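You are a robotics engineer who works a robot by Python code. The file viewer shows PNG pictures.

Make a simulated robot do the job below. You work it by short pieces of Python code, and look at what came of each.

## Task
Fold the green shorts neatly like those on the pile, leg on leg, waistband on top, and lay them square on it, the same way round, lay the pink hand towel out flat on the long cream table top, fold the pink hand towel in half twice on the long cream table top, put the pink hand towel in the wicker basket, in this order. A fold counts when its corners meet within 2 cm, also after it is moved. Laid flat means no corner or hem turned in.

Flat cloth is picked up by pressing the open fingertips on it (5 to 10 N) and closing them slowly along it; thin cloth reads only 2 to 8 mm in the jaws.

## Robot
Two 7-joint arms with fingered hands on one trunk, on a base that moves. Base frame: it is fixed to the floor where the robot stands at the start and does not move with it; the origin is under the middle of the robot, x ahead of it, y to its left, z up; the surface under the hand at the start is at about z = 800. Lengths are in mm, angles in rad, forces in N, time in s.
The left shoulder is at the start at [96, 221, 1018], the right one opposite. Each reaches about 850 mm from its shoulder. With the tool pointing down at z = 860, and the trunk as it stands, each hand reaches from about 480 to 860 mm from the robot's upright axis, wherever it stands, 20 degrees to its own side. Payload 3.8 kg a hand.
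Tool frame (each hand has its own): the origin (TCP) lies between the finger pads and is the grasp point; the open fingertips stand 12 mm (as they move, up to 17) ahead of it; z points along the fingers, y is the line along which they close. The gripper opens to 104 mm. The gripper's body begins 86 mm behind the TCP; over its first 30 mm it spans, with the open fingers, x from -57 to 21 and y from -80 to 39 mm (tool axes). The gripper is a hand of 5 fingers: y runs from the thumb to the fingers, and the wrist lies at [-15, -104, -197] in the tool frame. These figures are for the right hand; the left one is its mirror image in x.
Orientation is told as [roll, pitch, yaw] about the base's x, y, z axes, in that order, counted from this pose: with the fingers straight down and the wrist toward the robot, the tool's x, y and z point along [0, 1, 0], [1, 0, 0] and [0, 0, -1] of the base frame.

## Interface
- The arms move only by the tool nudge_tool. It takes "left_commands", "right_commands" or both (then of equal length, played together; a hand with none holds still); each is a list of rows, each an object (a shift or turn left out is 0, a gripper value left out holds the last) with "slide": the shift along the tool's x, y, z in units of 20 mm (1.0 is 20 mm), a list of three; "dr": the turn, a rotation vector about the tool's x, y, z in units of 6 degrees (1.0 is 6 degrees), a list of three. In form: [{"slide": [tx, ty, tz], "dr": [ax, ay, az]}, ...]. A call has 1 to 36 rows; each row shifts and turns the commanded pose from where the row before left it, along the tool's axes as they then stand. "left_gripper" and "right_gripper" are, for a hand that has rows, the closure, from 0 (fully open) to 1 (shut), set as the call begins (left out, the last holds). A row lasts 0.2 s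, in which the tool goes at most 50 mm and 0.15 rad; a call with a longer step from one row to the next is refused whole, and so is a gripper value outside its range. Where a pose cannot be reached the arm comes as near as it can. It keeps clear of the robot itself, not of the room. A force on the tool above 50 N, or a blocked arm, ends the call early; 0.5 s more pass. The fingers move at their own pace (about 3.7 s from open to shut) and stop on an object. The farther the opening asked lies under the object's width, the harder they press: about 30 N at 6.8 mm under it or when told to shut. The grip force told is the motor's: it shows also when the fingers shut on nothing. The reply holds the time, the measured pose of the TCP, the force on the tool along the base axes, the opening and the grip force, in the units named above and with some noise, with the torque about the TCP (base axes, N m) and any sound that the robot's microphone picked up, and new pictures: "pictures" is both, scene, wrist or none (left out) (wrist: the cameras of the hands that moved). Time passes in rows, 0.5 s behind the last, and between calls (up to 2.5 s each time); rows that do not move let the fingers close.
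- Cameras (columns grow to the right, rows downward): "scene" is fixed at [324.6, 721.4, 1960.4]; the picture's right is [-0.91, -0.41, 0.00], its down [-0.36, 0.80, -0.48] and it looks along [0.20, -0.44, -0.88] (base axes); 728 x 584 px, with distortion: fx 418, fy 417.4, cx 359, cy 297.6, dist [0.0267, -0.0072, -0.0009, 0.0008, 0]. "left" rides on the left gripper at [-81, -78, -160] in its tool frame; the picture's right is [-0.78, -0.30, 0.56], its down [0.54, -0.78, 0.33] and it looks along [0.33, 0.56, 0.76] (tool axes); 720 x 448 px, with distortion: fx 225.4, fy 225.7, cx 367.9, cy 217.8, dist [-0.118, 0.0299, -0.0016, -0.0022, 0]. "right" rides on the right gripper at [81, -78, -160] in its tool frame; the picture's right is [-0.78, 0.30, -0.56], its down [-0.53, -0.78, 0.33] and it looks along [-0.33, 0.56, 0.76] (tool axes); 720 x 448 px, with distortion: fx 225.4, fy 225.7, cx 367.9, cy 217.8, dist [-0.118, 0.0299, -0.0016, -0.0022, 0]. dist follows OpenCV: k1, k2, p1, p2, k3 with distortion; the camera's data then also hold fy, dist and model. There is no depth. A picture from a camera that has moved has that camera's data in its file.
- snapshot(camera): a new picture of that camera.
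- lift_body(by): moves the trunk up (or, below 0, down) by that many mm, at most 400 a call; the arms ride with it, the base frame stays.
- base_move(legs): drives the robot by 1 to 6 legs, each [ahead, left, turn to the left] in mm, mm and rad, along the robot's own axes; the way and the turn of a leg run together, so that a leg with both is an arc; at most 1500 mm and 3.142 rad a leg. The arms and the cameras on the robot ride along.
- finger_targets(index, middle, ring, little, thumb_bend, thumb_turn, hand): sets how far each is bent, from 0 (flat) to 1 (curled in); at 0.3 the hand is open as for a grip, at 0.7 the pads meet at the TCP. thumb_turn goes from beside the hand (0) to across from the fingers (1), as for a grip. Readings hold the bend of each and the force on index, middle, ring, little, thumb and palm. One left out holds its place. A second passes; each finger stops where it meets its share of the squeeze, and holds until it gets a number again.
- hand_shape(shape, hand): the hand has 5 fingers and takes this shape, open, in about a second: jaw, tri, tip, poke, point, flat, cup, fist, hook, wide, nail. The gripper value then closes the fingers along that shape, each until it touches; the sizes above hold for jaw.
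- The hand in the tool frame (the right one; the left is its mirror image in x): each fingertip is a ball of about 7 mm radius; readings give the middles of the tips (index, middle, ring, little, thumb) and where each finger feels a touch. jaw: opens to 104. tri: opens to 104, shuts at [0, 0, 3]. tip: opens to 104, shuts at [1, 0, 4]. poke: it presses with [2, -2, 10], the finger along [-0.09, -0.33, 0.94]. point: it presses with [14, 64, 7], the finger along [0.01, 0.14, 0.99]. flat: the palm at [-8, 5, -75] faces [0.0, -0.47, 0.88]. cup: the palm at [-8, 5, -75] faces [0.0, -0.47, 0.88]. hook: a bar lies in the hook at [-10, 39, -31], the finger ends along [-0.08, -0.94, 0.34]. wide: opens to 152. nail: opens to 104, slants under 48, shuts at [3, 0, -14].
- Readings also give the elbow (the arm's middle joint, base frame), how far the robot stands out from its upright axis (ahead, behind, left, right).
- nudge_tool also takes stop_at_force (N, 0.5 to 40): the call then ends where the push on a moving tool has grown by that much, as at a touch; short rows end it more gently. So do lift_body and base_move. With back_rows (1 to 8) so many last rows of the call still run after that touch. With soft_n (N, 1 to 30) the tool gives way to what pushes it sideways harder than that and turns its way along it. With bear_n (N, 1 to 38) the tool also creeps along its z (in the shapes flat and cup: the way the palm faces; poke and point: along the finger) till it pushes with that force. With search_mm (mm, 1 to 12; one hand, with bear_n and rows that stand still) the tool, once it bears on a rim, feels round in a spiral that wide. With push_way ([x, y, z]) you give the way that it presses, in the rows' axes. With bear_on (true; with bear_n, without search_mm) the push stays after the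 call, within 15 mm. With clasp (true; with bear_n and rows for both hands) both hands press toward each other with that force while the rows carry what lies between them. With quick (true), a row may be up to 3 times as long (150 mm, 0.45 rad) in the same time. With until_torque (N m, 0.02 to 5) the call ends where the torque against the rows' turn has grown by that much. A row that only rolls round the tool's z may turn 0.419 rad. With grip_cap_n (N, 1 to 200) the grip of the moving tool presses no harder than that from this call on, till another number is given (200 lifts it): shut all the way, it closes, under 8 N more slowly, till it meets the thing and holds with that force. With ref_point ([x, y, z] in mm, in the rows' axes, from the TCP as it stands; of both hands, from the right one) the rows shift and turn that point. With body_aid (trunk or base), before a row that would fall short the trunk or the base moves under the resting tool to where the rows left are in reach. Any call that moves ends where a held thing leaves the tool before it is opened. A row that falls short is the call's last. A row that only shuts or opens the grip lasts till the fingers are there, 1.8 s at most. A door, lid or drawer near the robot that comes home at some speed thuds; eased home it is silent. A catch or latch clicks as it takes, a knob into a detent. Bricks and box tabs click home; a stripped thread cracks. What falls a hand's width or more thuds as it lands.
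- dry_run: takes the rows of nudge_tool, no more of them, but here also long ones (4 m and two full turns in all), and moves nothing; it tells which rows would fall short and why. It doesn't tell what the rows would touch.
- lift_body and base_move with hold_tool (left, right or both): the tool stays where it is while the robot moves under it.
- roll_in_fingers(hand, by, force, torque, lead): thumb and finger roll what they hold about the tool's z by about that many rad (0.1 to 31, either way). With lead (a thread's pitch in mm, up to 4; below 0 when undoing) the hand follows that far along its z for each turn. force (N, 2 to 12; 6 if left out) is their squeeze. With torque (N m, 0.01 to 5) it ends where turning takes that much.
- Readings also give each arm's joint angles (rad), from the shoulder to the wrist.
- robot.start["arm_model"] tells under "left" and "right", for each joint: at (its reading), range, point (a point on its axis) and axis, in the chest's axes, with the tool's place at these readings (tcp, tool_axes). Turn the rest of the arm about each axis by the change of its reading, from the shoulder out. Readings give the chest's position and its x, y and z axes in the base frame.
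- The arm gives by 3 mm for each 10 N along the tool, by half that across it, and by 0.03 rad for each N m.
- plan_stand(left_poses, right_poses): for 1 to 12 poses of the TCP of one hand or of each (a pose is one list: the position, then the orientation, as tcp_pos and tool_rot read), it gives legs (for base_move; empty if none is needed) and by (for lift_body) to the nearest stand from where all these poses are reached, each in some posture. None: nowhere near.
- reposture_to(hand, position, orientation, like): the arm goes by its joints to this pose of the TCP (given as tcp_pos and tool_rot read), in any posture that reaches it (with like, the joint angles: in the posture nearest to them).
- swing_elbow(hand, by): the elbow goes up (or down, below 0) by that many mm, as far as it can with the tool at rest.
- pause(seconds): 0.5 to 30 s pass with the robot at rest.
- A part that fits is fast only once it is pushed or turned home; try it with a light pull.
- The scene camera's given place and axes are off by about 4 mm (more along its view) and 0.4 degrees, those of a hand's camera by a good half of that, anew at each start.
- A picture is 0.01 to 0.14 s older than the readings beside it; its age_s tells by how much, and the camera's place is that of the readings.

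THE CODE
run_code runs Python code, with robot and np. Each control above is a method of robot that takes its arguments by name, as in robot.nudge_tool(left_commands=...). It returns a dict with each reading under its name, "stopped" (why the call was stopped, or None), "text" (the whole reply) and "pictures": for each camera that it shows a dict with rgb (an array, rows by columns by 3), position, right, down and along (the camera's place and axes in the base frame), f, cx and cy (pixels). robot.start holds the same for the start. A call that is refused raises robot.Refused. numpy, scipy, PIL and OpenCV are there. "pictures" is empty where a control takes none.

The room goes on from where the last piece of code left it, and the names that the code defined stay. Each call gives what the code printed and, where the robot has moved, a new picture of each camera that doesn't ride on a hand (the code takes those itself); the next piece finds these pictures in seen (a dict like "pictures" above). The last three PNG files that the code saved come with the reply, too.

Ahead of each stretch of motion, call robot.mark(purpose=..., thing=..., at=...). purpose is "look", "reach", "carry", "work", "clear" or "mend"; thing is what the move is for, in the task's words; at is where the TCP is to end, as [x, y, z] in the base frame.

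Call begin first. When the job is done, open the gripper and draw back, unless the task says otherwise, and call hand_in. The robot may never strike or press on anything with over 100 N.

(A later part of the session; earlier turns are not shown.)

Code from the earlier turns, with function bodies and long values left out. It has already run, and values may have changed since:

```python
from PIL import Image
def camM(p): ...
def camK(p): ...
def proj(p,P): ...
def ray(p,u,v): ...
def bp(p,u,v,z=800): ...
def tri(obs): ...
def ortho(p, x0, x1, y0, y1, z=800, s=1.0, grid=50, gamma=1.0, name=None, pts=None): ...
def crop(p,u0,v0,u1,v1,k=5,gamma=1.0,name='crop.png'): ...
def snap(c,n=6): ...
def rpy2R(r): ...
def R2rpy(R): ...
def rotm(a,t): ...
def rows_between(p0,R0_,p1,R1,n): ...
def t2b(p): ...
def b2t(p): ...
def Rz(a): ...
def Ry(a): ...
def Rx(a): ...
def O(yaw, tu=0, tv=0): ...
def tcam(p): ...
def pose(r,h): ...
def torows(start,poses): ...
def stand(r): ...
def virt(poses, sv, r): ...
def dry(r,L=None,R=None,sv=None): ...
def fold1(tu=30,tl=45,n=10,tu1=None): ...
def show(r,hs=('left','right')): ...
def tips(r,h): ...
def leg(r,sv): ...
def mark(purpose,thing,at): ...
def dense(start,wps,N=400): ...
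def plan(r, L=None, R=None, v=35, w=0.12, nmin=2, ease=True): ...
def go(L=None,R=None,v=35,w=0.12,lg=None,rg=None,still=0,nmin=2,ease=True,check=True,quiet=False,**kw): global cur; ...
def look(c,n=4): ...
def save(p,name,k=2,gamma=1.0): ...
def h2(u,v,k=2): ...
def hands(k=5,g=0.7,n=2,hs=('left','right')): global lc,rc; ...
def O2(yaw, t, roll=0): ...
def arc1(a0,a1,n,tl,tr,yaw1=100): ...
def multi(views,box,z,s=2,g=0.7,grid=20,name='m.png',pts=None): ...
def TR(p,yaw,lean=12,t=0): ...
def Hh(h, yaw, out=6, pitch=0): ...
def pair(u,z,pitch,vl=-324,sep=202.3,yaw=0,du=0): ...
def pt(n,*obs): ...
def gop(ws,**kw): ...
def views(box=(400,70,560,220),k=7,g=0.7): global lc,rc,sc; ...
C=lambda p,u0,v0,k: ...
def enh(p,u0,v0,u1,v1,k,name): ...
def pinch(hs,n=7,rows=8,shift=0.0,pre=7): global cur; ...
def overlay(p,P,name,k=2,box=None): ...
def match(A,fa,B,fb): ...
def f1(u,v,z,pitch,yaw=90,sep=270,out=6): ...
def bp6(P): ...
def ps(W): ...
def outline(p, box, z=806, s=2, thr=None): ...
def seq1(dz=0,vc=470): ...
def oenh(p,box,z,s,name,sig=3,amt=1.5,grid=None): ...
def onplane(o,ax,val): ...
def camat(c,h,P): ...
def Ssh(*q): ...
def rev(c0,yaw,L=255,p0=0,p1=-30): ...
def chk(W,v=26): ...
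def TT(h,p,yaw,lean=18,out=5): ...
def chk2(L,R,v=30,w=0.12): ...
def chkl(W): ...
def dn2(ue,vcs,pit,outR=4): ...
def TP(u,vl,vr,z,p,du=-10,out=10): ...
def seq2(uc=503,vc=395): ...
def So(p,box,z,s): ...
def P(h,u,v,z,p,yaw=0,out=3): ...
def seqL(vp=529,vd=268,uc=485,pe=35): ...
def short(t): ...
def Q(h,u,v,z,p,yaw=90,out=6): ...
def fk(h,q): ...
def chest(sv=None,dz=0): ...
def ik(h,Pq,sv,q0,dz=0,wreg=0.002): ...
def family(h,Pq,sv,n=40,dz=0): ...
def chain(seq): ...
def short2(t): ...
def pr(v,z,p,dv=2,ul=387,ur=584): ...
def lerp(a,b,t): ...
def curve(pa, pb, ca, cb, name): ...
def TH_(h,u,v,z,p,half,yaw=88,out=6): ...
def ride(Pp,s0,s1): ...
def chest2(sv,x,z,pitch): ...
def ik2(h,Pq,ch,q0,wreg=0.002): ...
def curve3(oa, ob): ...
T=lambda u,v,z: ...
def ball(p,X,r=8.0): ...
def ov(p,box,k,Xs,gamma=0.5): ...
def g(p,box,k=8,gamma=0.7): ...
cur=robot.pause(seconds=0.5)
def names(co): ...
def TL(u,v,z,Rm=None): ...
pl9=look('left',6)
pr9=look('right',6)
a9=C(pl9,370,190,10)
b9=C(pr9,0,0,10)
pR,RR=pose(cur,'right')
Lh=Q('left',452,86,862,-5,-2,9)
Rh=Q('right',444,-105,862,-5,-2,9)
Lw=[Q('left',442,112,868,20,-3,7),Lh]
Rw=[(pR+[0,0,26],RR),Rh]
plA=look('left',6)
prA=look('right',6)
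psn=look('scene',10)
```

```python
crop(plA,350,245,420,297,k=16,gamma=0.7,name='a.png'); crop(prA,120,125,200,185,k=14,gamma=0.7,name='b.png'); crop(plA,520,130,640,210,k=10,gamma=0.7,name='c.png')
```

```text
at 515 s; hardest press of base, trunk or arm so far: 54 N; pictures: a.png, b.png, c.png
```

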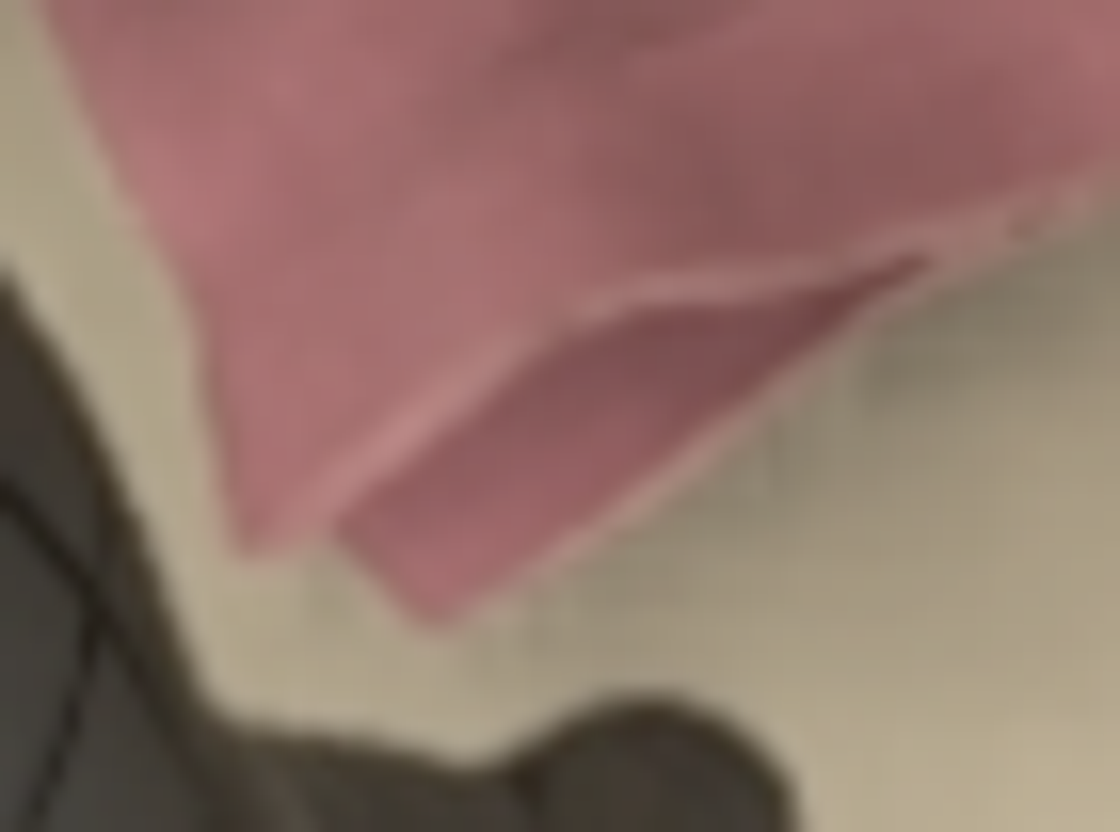

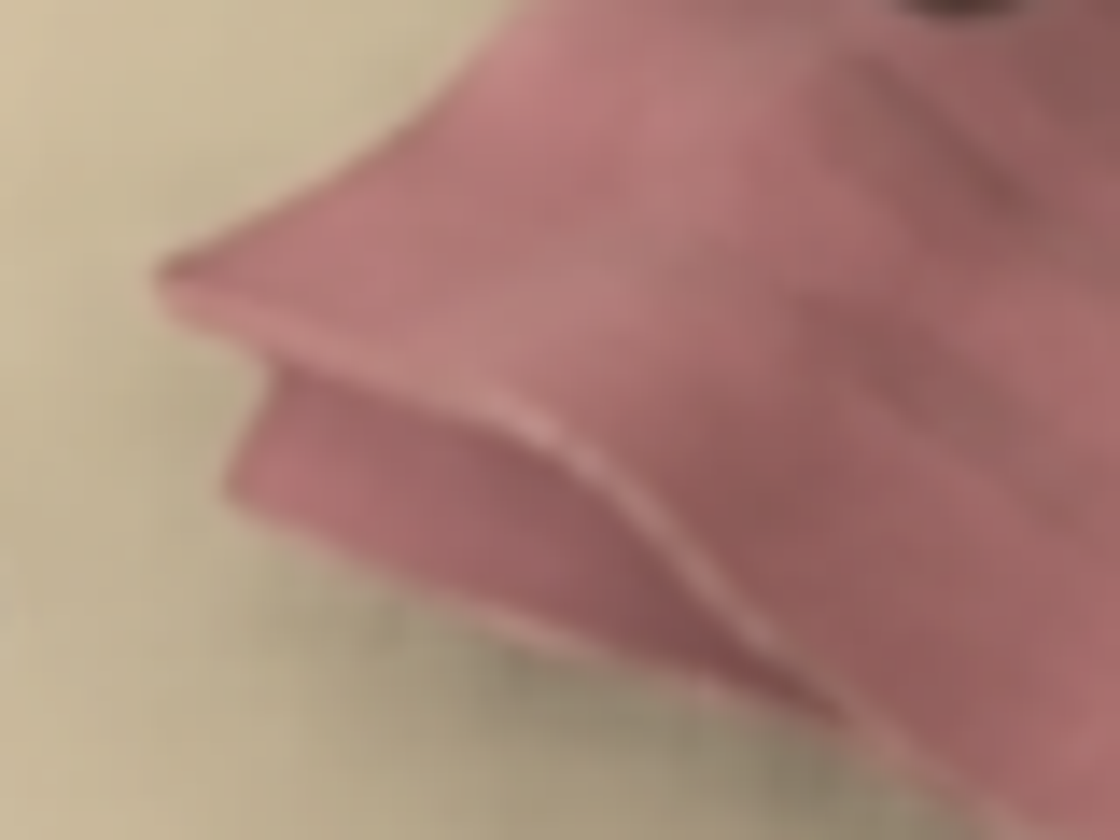

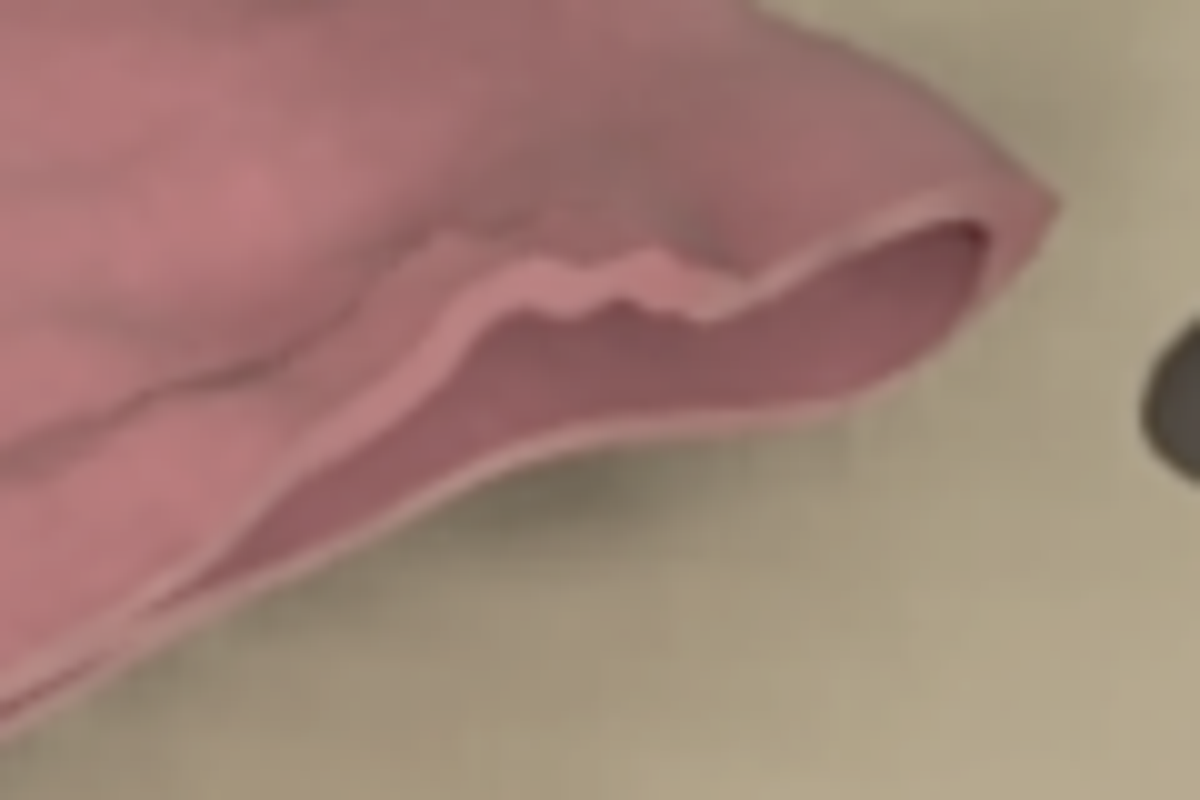

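```python
aA=C(plA,350,245,16); bA=C(prA,120,125,14); cA=C(plA,520,130,10); c9=C(pl9,390,250,20)
def so(u,v,z=810): q=proj(psn,[[u,v,z]])[0]; return (psn,q[0],q[1])
Cc=pt('C',c9(495,575),aA(437,630),so(445.5,110.5)); pt('C hand',c9(495,575),aA(437,630)); pt('C right',b9(386,600),bA(225,497))
Dc=pt('D',c9(255,350),aA(245,558)); pt('D right',b9(130,240),bA(160,290))
Bc=pt('B',c9(278,592),so(456,123)); pt('B',b9(366,432),so(456,123))
pt('loop',cA(1030,215),(prA,370.5,285.5))
Image.fromarray(pl9['rgb']).resize((1440,896),Image.BICUBIC).save('l.png')
oenh(plA,(400,520,-200,140),806,4,'a.png',grid=20,amt=0.5); oenh(pl9,(400,520,-200,140),806,4,'b.png',grid=20,amt=0.5);
```

```text
C [445.  108.8 809.3] [1.8 1.8 1.3]
C hand [442.1 106.9 813.7] [0.5 0.5]
C right [448.2 114.5 809.5] [0.5 0.5]
D [448.8 112.3 826.2] [0.8 0.8]
D right [454.  116.4 823.5] [0.2 0.2]
B [457.  120.4 805.6] [0.2 0.2]
B [457.3 121.8 808.3] [0.9 0.9]
loop [ 426.6 -122.9  848.9] [0.7 0.7]
at 515 s; hardest press of base, trunk or arm so far: 54 N; pictures: l.png, a.png, b.png
```

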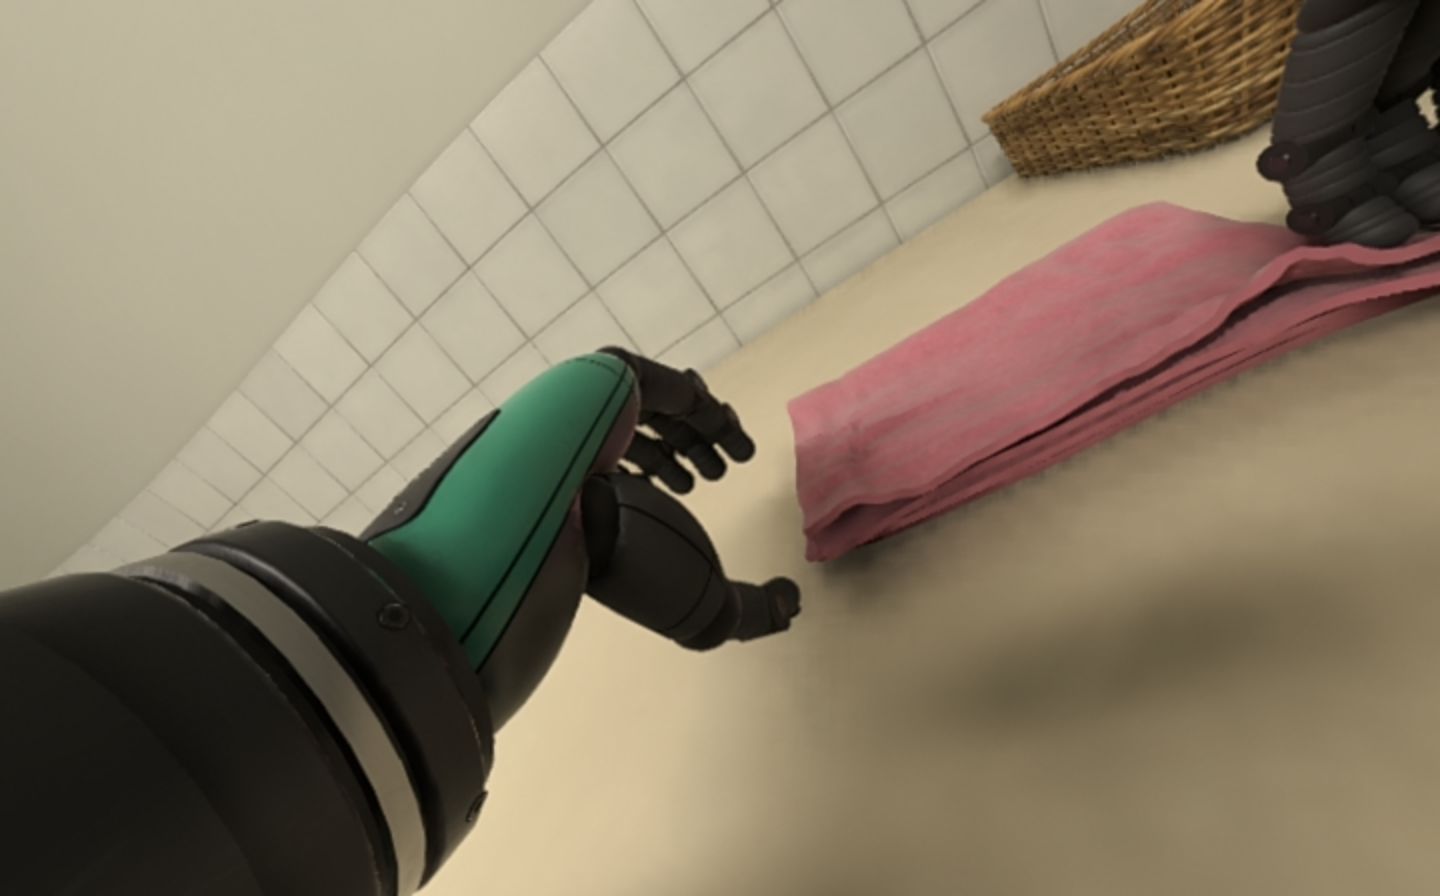

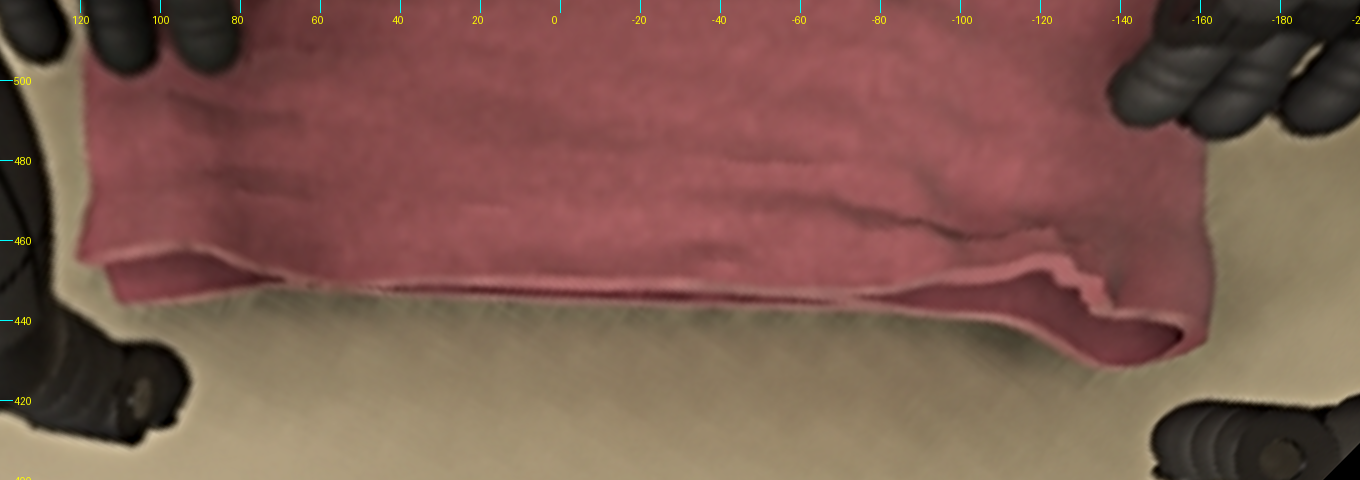

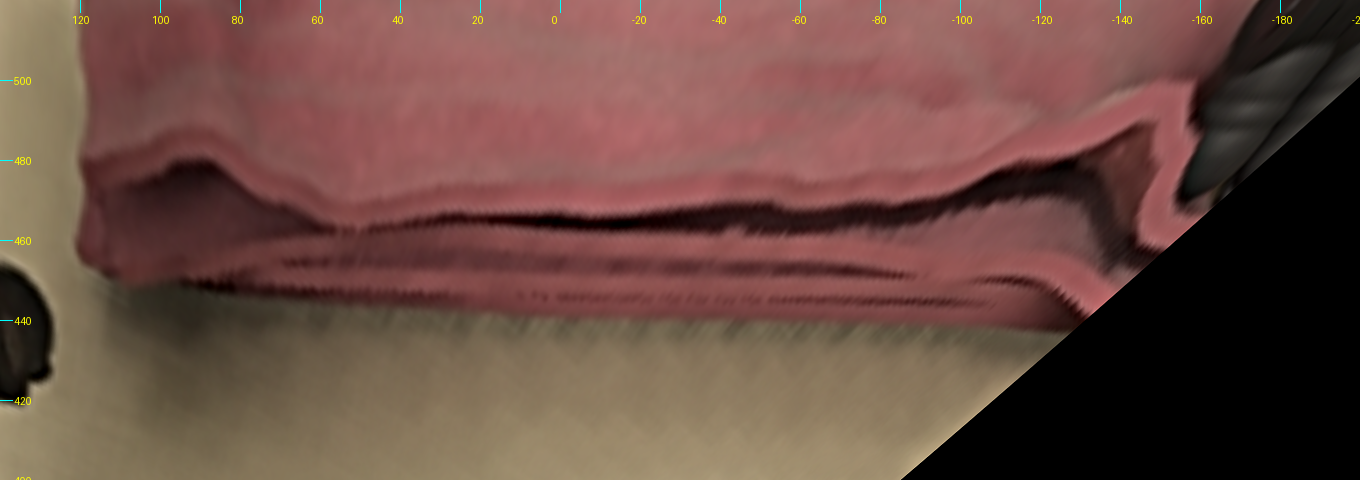

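```python
Lp=Q('left',454.5,85,831,-5,-2,9); Rp=Q('right',454.5,-105,831,-5,-2,9)
mark('reach','pink hand towel',Lp[0])
go(L=[Q('left',454.5,85,850,-5,-2,9),Lp],R=[Q('right',454,-105,850,-5,-2,9),Rp],v=8,quiet=True)
cur=robot.nudge_tool(left_commands=[{}]*5,right_commands=[{}]*5,bear_n=4.5)
show(cur)
for h in('left','right'): print(tips(cur,h).round(1))
plB=look('left',4); prB=look('right',4)
Image.fromarray(plB['rgb']).resize((1440,896),Image.BICUBIC).save('l.png')
oenh(plB,(240,520,-200,160),802,3.5,'a.png',grid=20,amt=0.5);oenh(prB,(240,520,-200,160),802,3.5,'b.png',grid=20,amt=0.5);
```

```text
t 517.6 stopped None stand [-52.8  32.1  -0.6] chest z 1188.8
  left p [454.2  83.9 829.3] z [-0.08 -0.15 -0.98] y [ 1.   -0.05 -0.07] F [0.1 0.3 3.7] w 54.6 g 0.0 ff [0.0, 0.0, 0.0, 0.1, 0.0, 0.0] elb [ 191.  412. 1039.]
  right p [ 454.6 -105.5  830.7] z [-0.08  0.16 -0.98] y [ 1.   -0.02 -0.08] F [-0.3 -0.2  3.5] w 53.8 g 0.0 ff [0.0, 0.0, 0.0, 0.0, 0.0, 0.0] elb [ 128. -374. 1005.]
  > left_mean force: [0.39, 0.05, 2.52]
  > right_mean force: [-0.22, -0.02, 3.11]
  > left joints allow a turn about the tool's z of: [2.793, -2.443]
  > right joints allow a turn about the tool's z of: [2.269, -3.491]
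  > hardest press of base, trunk or arm so far: 54 N
  > stops so far: 1
[[487.4  75.5 823.6]
 [487.9  93.2 821.6]
 [490.1 109.2 822. ]
 [493.8 126.4 831.5]
 [418.8  85.3 828.5]]
[[ 488.5  -98.6  824.9]
 [ 487.8 -116.4  822.3]
 [ 488.4 -134.   823.5]
 [ 490.1 -149.7  833.2]
 [ 420.  -104.8  830.2]]
at 518 s; hardest press of base, trunk or arm so far: 54 N; pictures: scene, l.png, a.png, b.png
```

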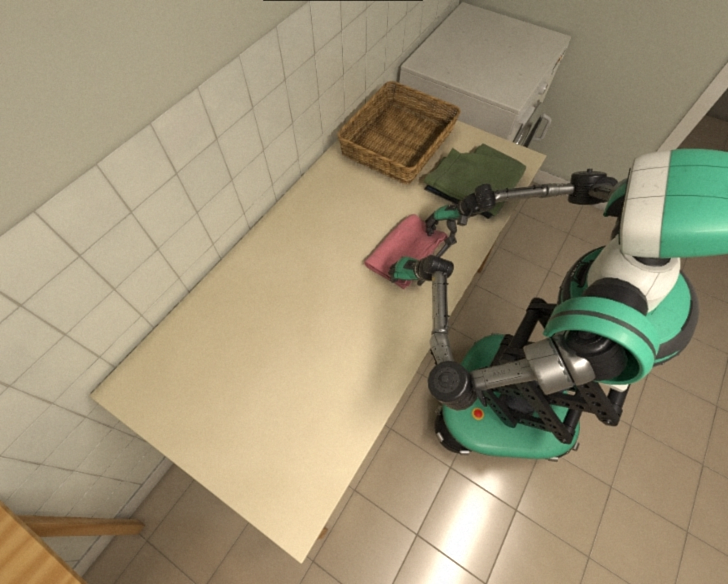

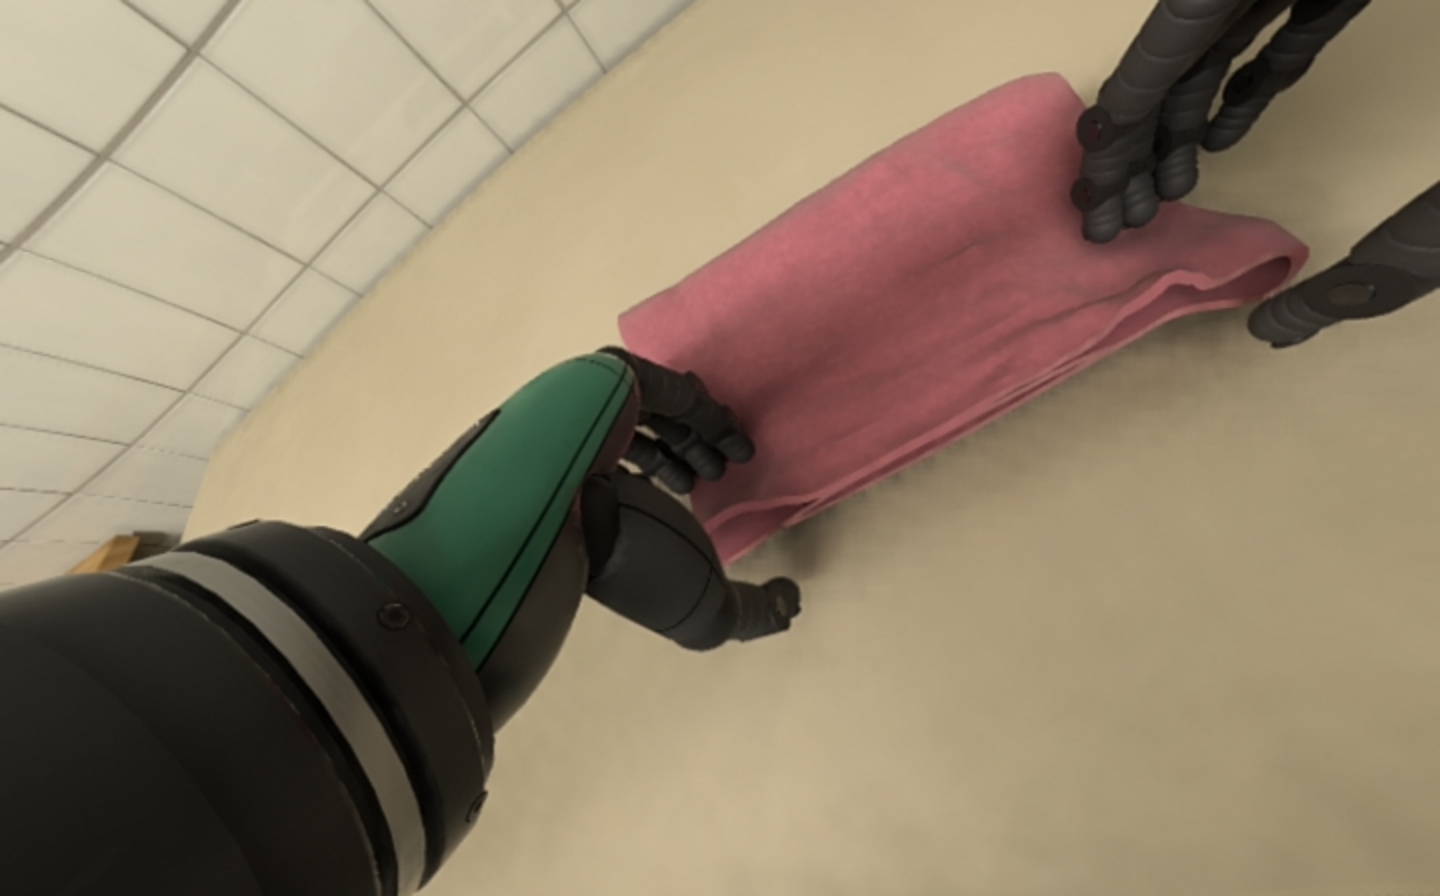

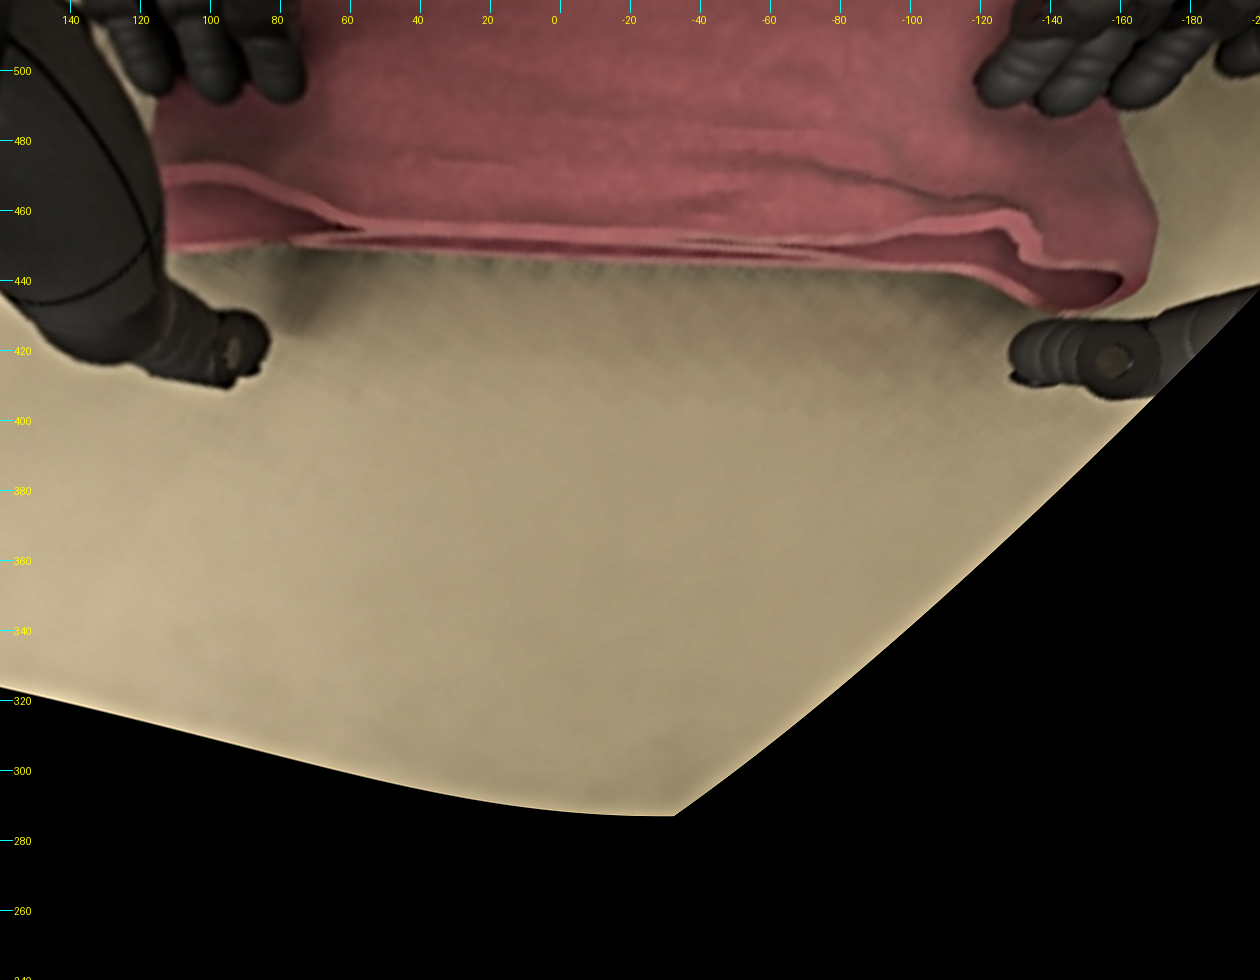

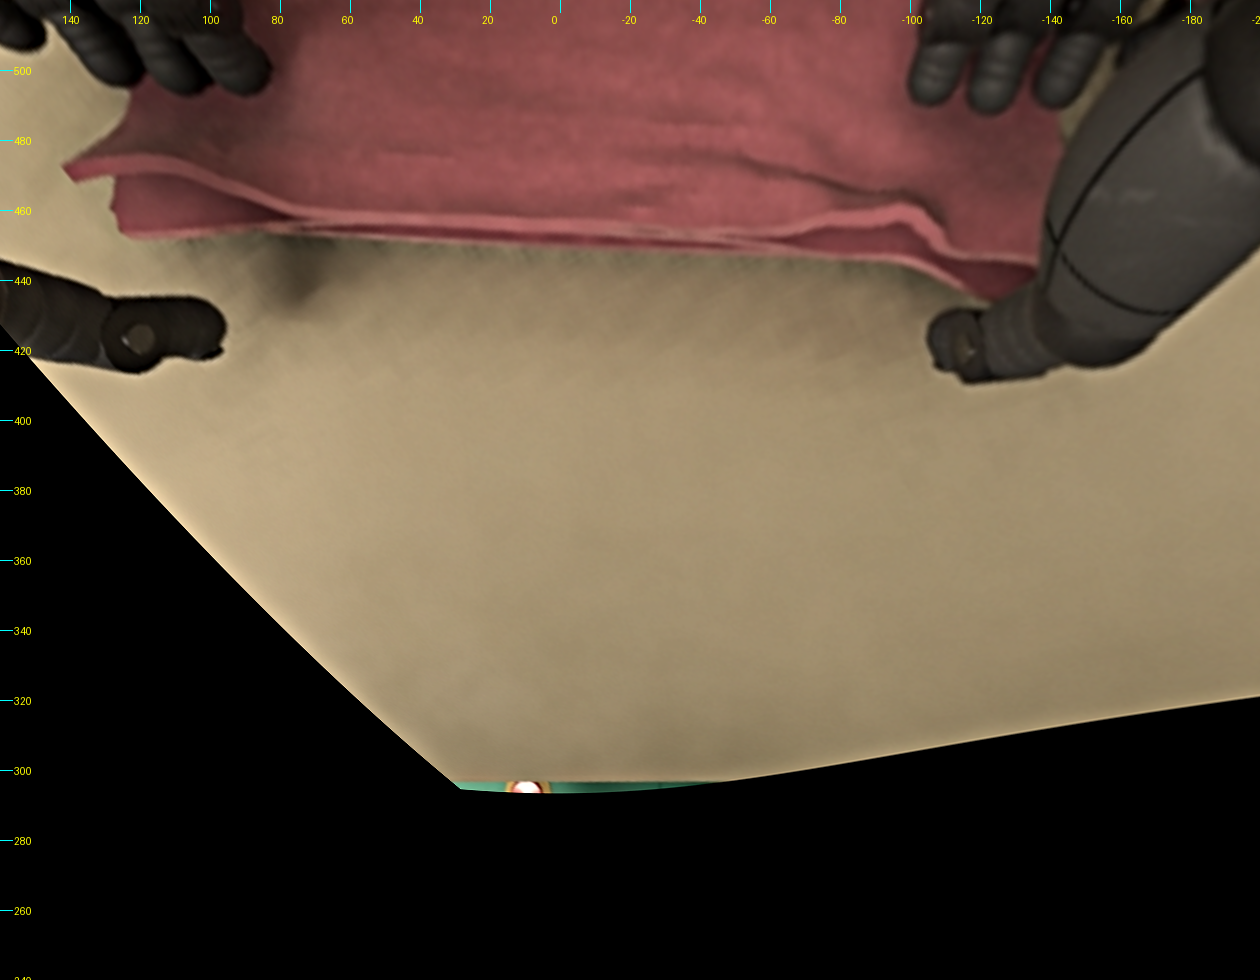

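```python
for p_,pts in ((plA,[(960,888),(1150,830),(1340,778),(1430,766)]),(prA,[(5,752),(120,758),(400,812),(700,876)])):
    print([onplane((p_,x_/2-.25,y_/2-.25),2,802)[:2] for x_,y_ in pts])
psn=look('scene',6); oenh(psn,(240,420,-300,420),802,2,'s.png',grid=20)
# heights of table in each camera's own frame, from two views of the same edge
print(plA['position'],prA['position'])
```

```text
[array([286.8,  85.3]), array([285.1,  11.2]), array([286.3, -47.5]), array([286.4, -67.4])]
[array([295.7,  68.1]), array([295.7,  46. ]), array([295.6, -39.2]), array([ 299. , -169.9])]
[ 385.88639379   36.52548548 1037.3       ] [ 382.99060058  -49.10274808 1035.4       ]
at 518 s; hardest press of base, trunk or arm so far: 54 N; pictures: s.png
```

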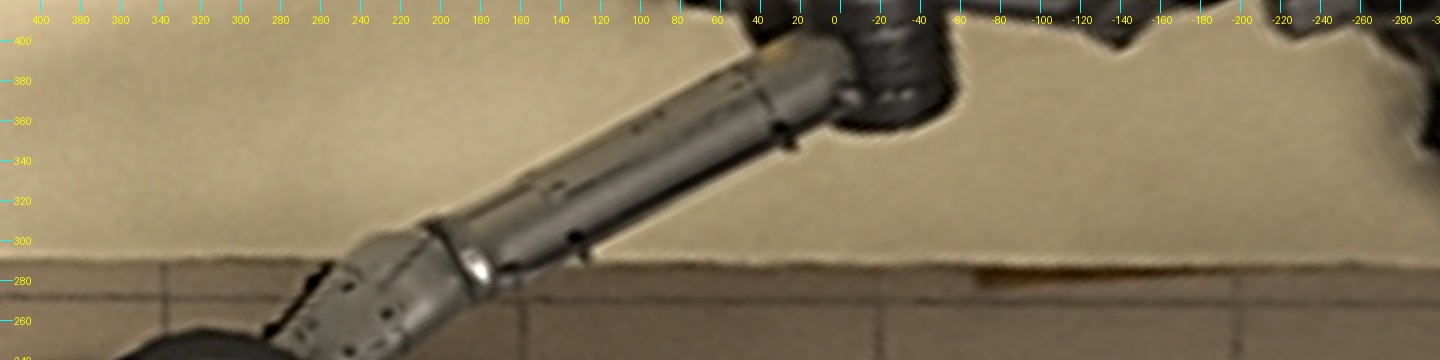

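```python
mark('carry','pink hand towel',[263.5,84,829])
lg_=leg(cur,(-242.2,18.7,0.9)); print(lg_)
cur=robot.base_move(legs=[lg_])
show(cur)
for h in('left','right'): print(tips(cur,h).round(1))
plB=look('left',4); prB=look('right',4); psn=look('scene',6)
oenh(plB,(220,480,-200,160),802,3.5,'a.png',grid=20,amt=0.5);oenh(prB,(220,480,-200,160),802,3.5,'b.png',grid=20,amt=0.5);oenh(psn,(220,480,-200,160),810,3.5,'s.png',grid=20);
```

```text
[-189.41790733809768, -12.949531460689919, 0.02697297072642247]
t 524.6 stopped None stand [-239.6   18.8    1. ] chest z 1188.6
  left p [264.3  85.9 829.1] z [-0.08 -0.16 -0.98] y [ 1.   -0.02 -0.07] F [ 0.2 -0.7  3.2] w 53.8 g 0.0 ff [0.0, 0.0, 0.0, 0.0, 0.1, 0.0] elb [  -9.  406. 1039.]
  right p [ 270.  -103.1  830.2] z [-0.08  0.15 -0.98] y [ 1.    0.01 -0.08] F [-0.1 -0.1  3.4] w 53.8 g 0.0 ff [0.0, 0.0, 0.1, 0.1, 0.1, 0.0] elb [ -49. -382. 1004.]
  > hardest press of base, trunk or arm so far: 54 N
  > stops so far: 1
[[297.7  78.5 823.4]
 [296.5  95.5 821.1]
 [299.5 112.2 821.8]
 [302.7 129.6 831.3]
 [228.9  86.3 828.3]]
[[ 303.1  -96.5  823.8]
 [ 303.5 -113.   821.8]
 [ 304.4 -129.1  823.4]
 [ 306.8 -146.2  832.7]
 [ 235.4 -103.5  829.7]]
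at 525 s; hardest press of base, trunk or arm so far: 54 N; pictures: scene, a.png, b.png, s.png
```

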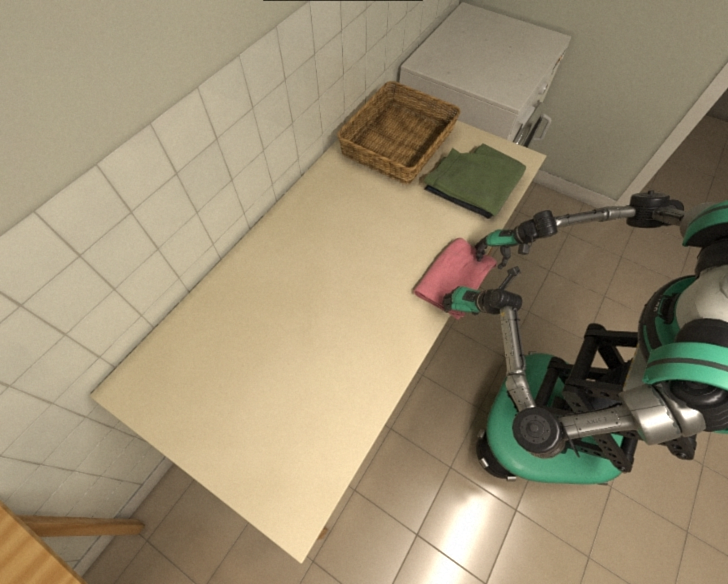

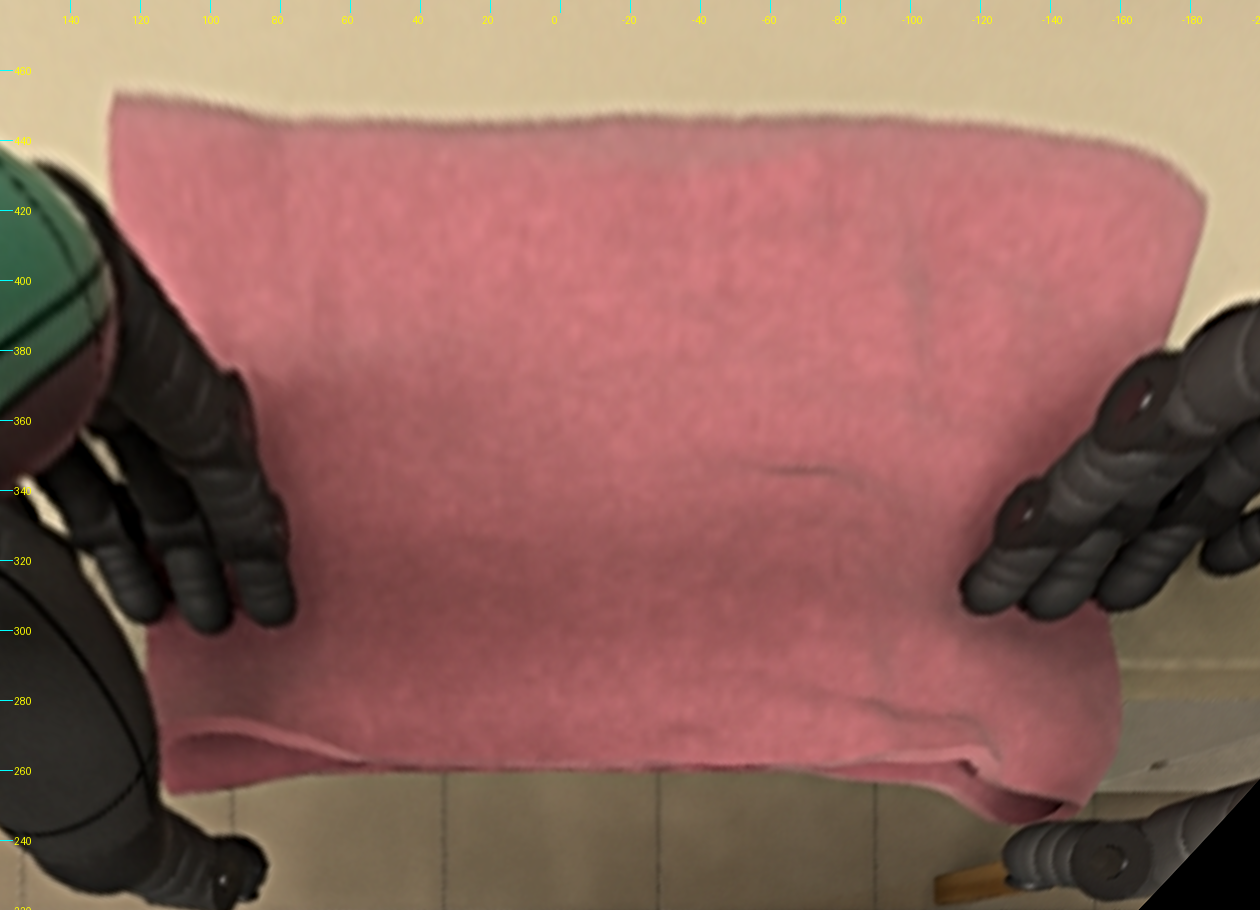

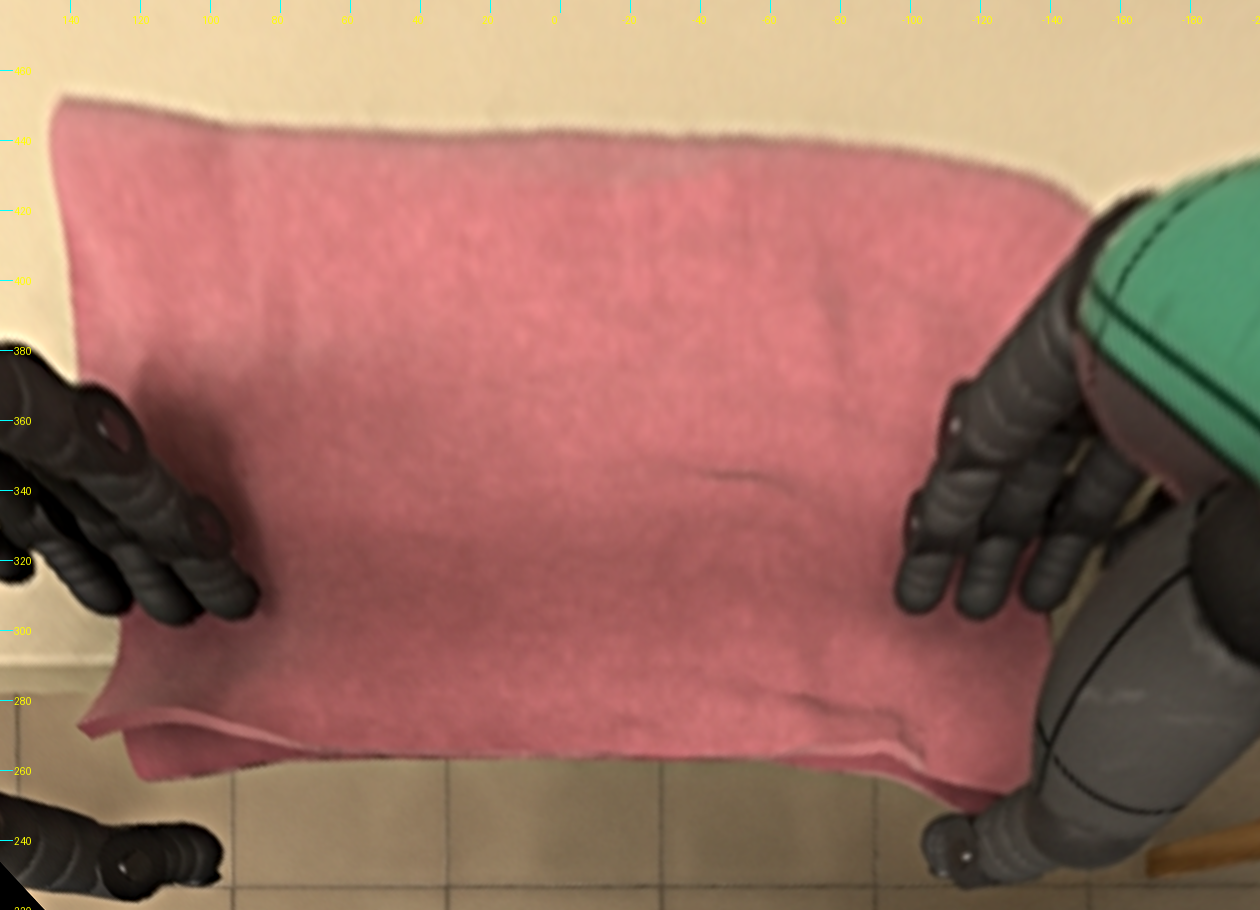

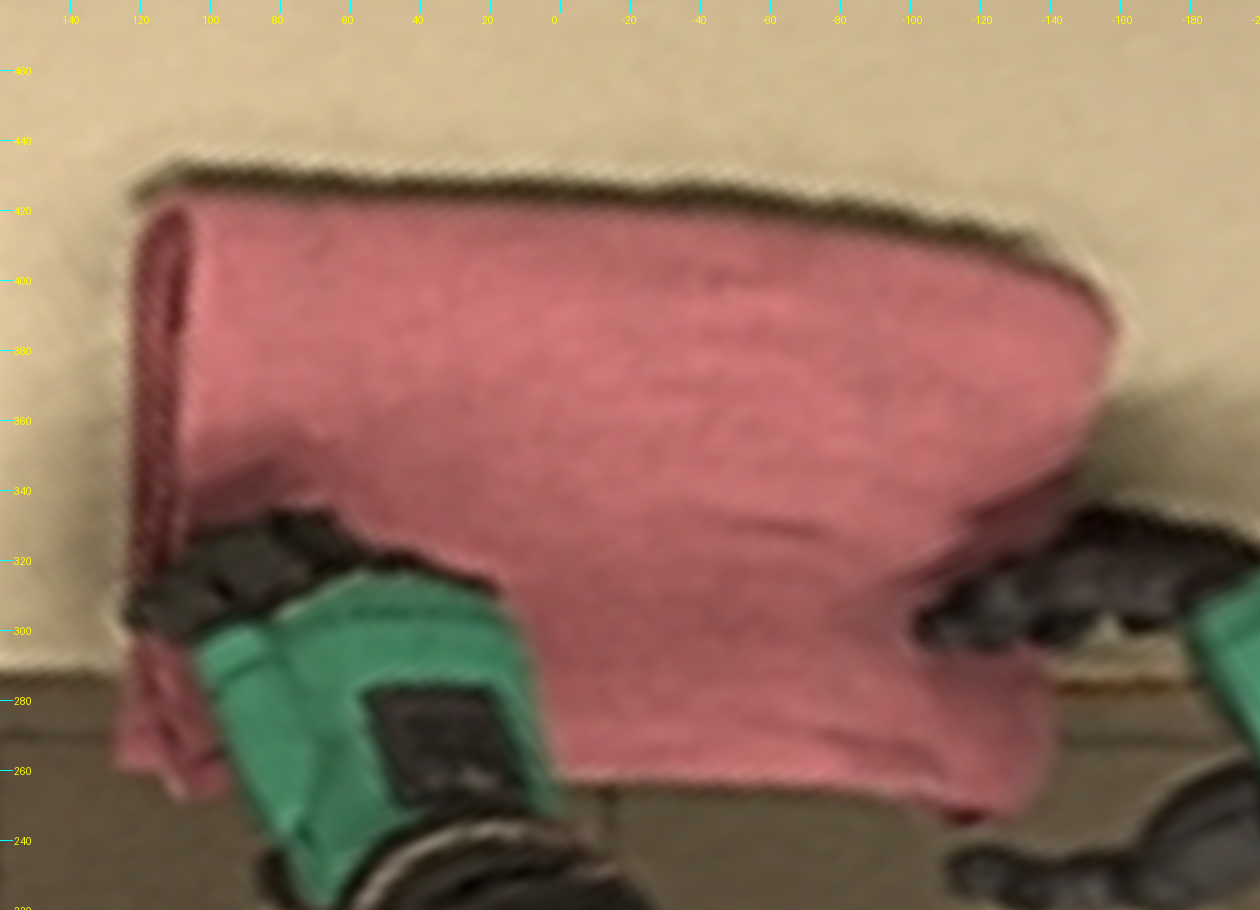

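```python
def LRp(uL,uR,z,p,vL=90,vR=-99,yaw=-1,out=9): return (Q('left',uL,vL,z,p,yaw,out),Q('right',uR,vR,z,p,yaw,out))
for pf in (55,60,66):
    W=[LRp(260,264,834,8,87,-102),LRp(259,260,826,26),LRp(265,265,815,45),LRp(277,277,811,pf)]
    print(pf,chk(W,20))
    W2=W+[LRp(300,300,880,pf-8),LRp(350,350,990,32),LRp(400,400,1120,25)]
    print('  ',short2(dry(cur,[w[0] for w in W2],[w[1] for w in W2])))
oenh(psn,(600,1020,-700,-200),903,2,'s.png',grid=20,amt=0.7); oenh(psn,(600,1020,-700,-200),812,2,'t.png',grid=20,amt=0.7);
```

```text
55 every row is in reach
   every row is in reach
60 every row is in reach
   every row is in reach
66 every row is in reach
   every row is in reach
at 525 s; hardest press of base, trunk or arm so far: 54 N; pictures: scene, s.png, t.png
```

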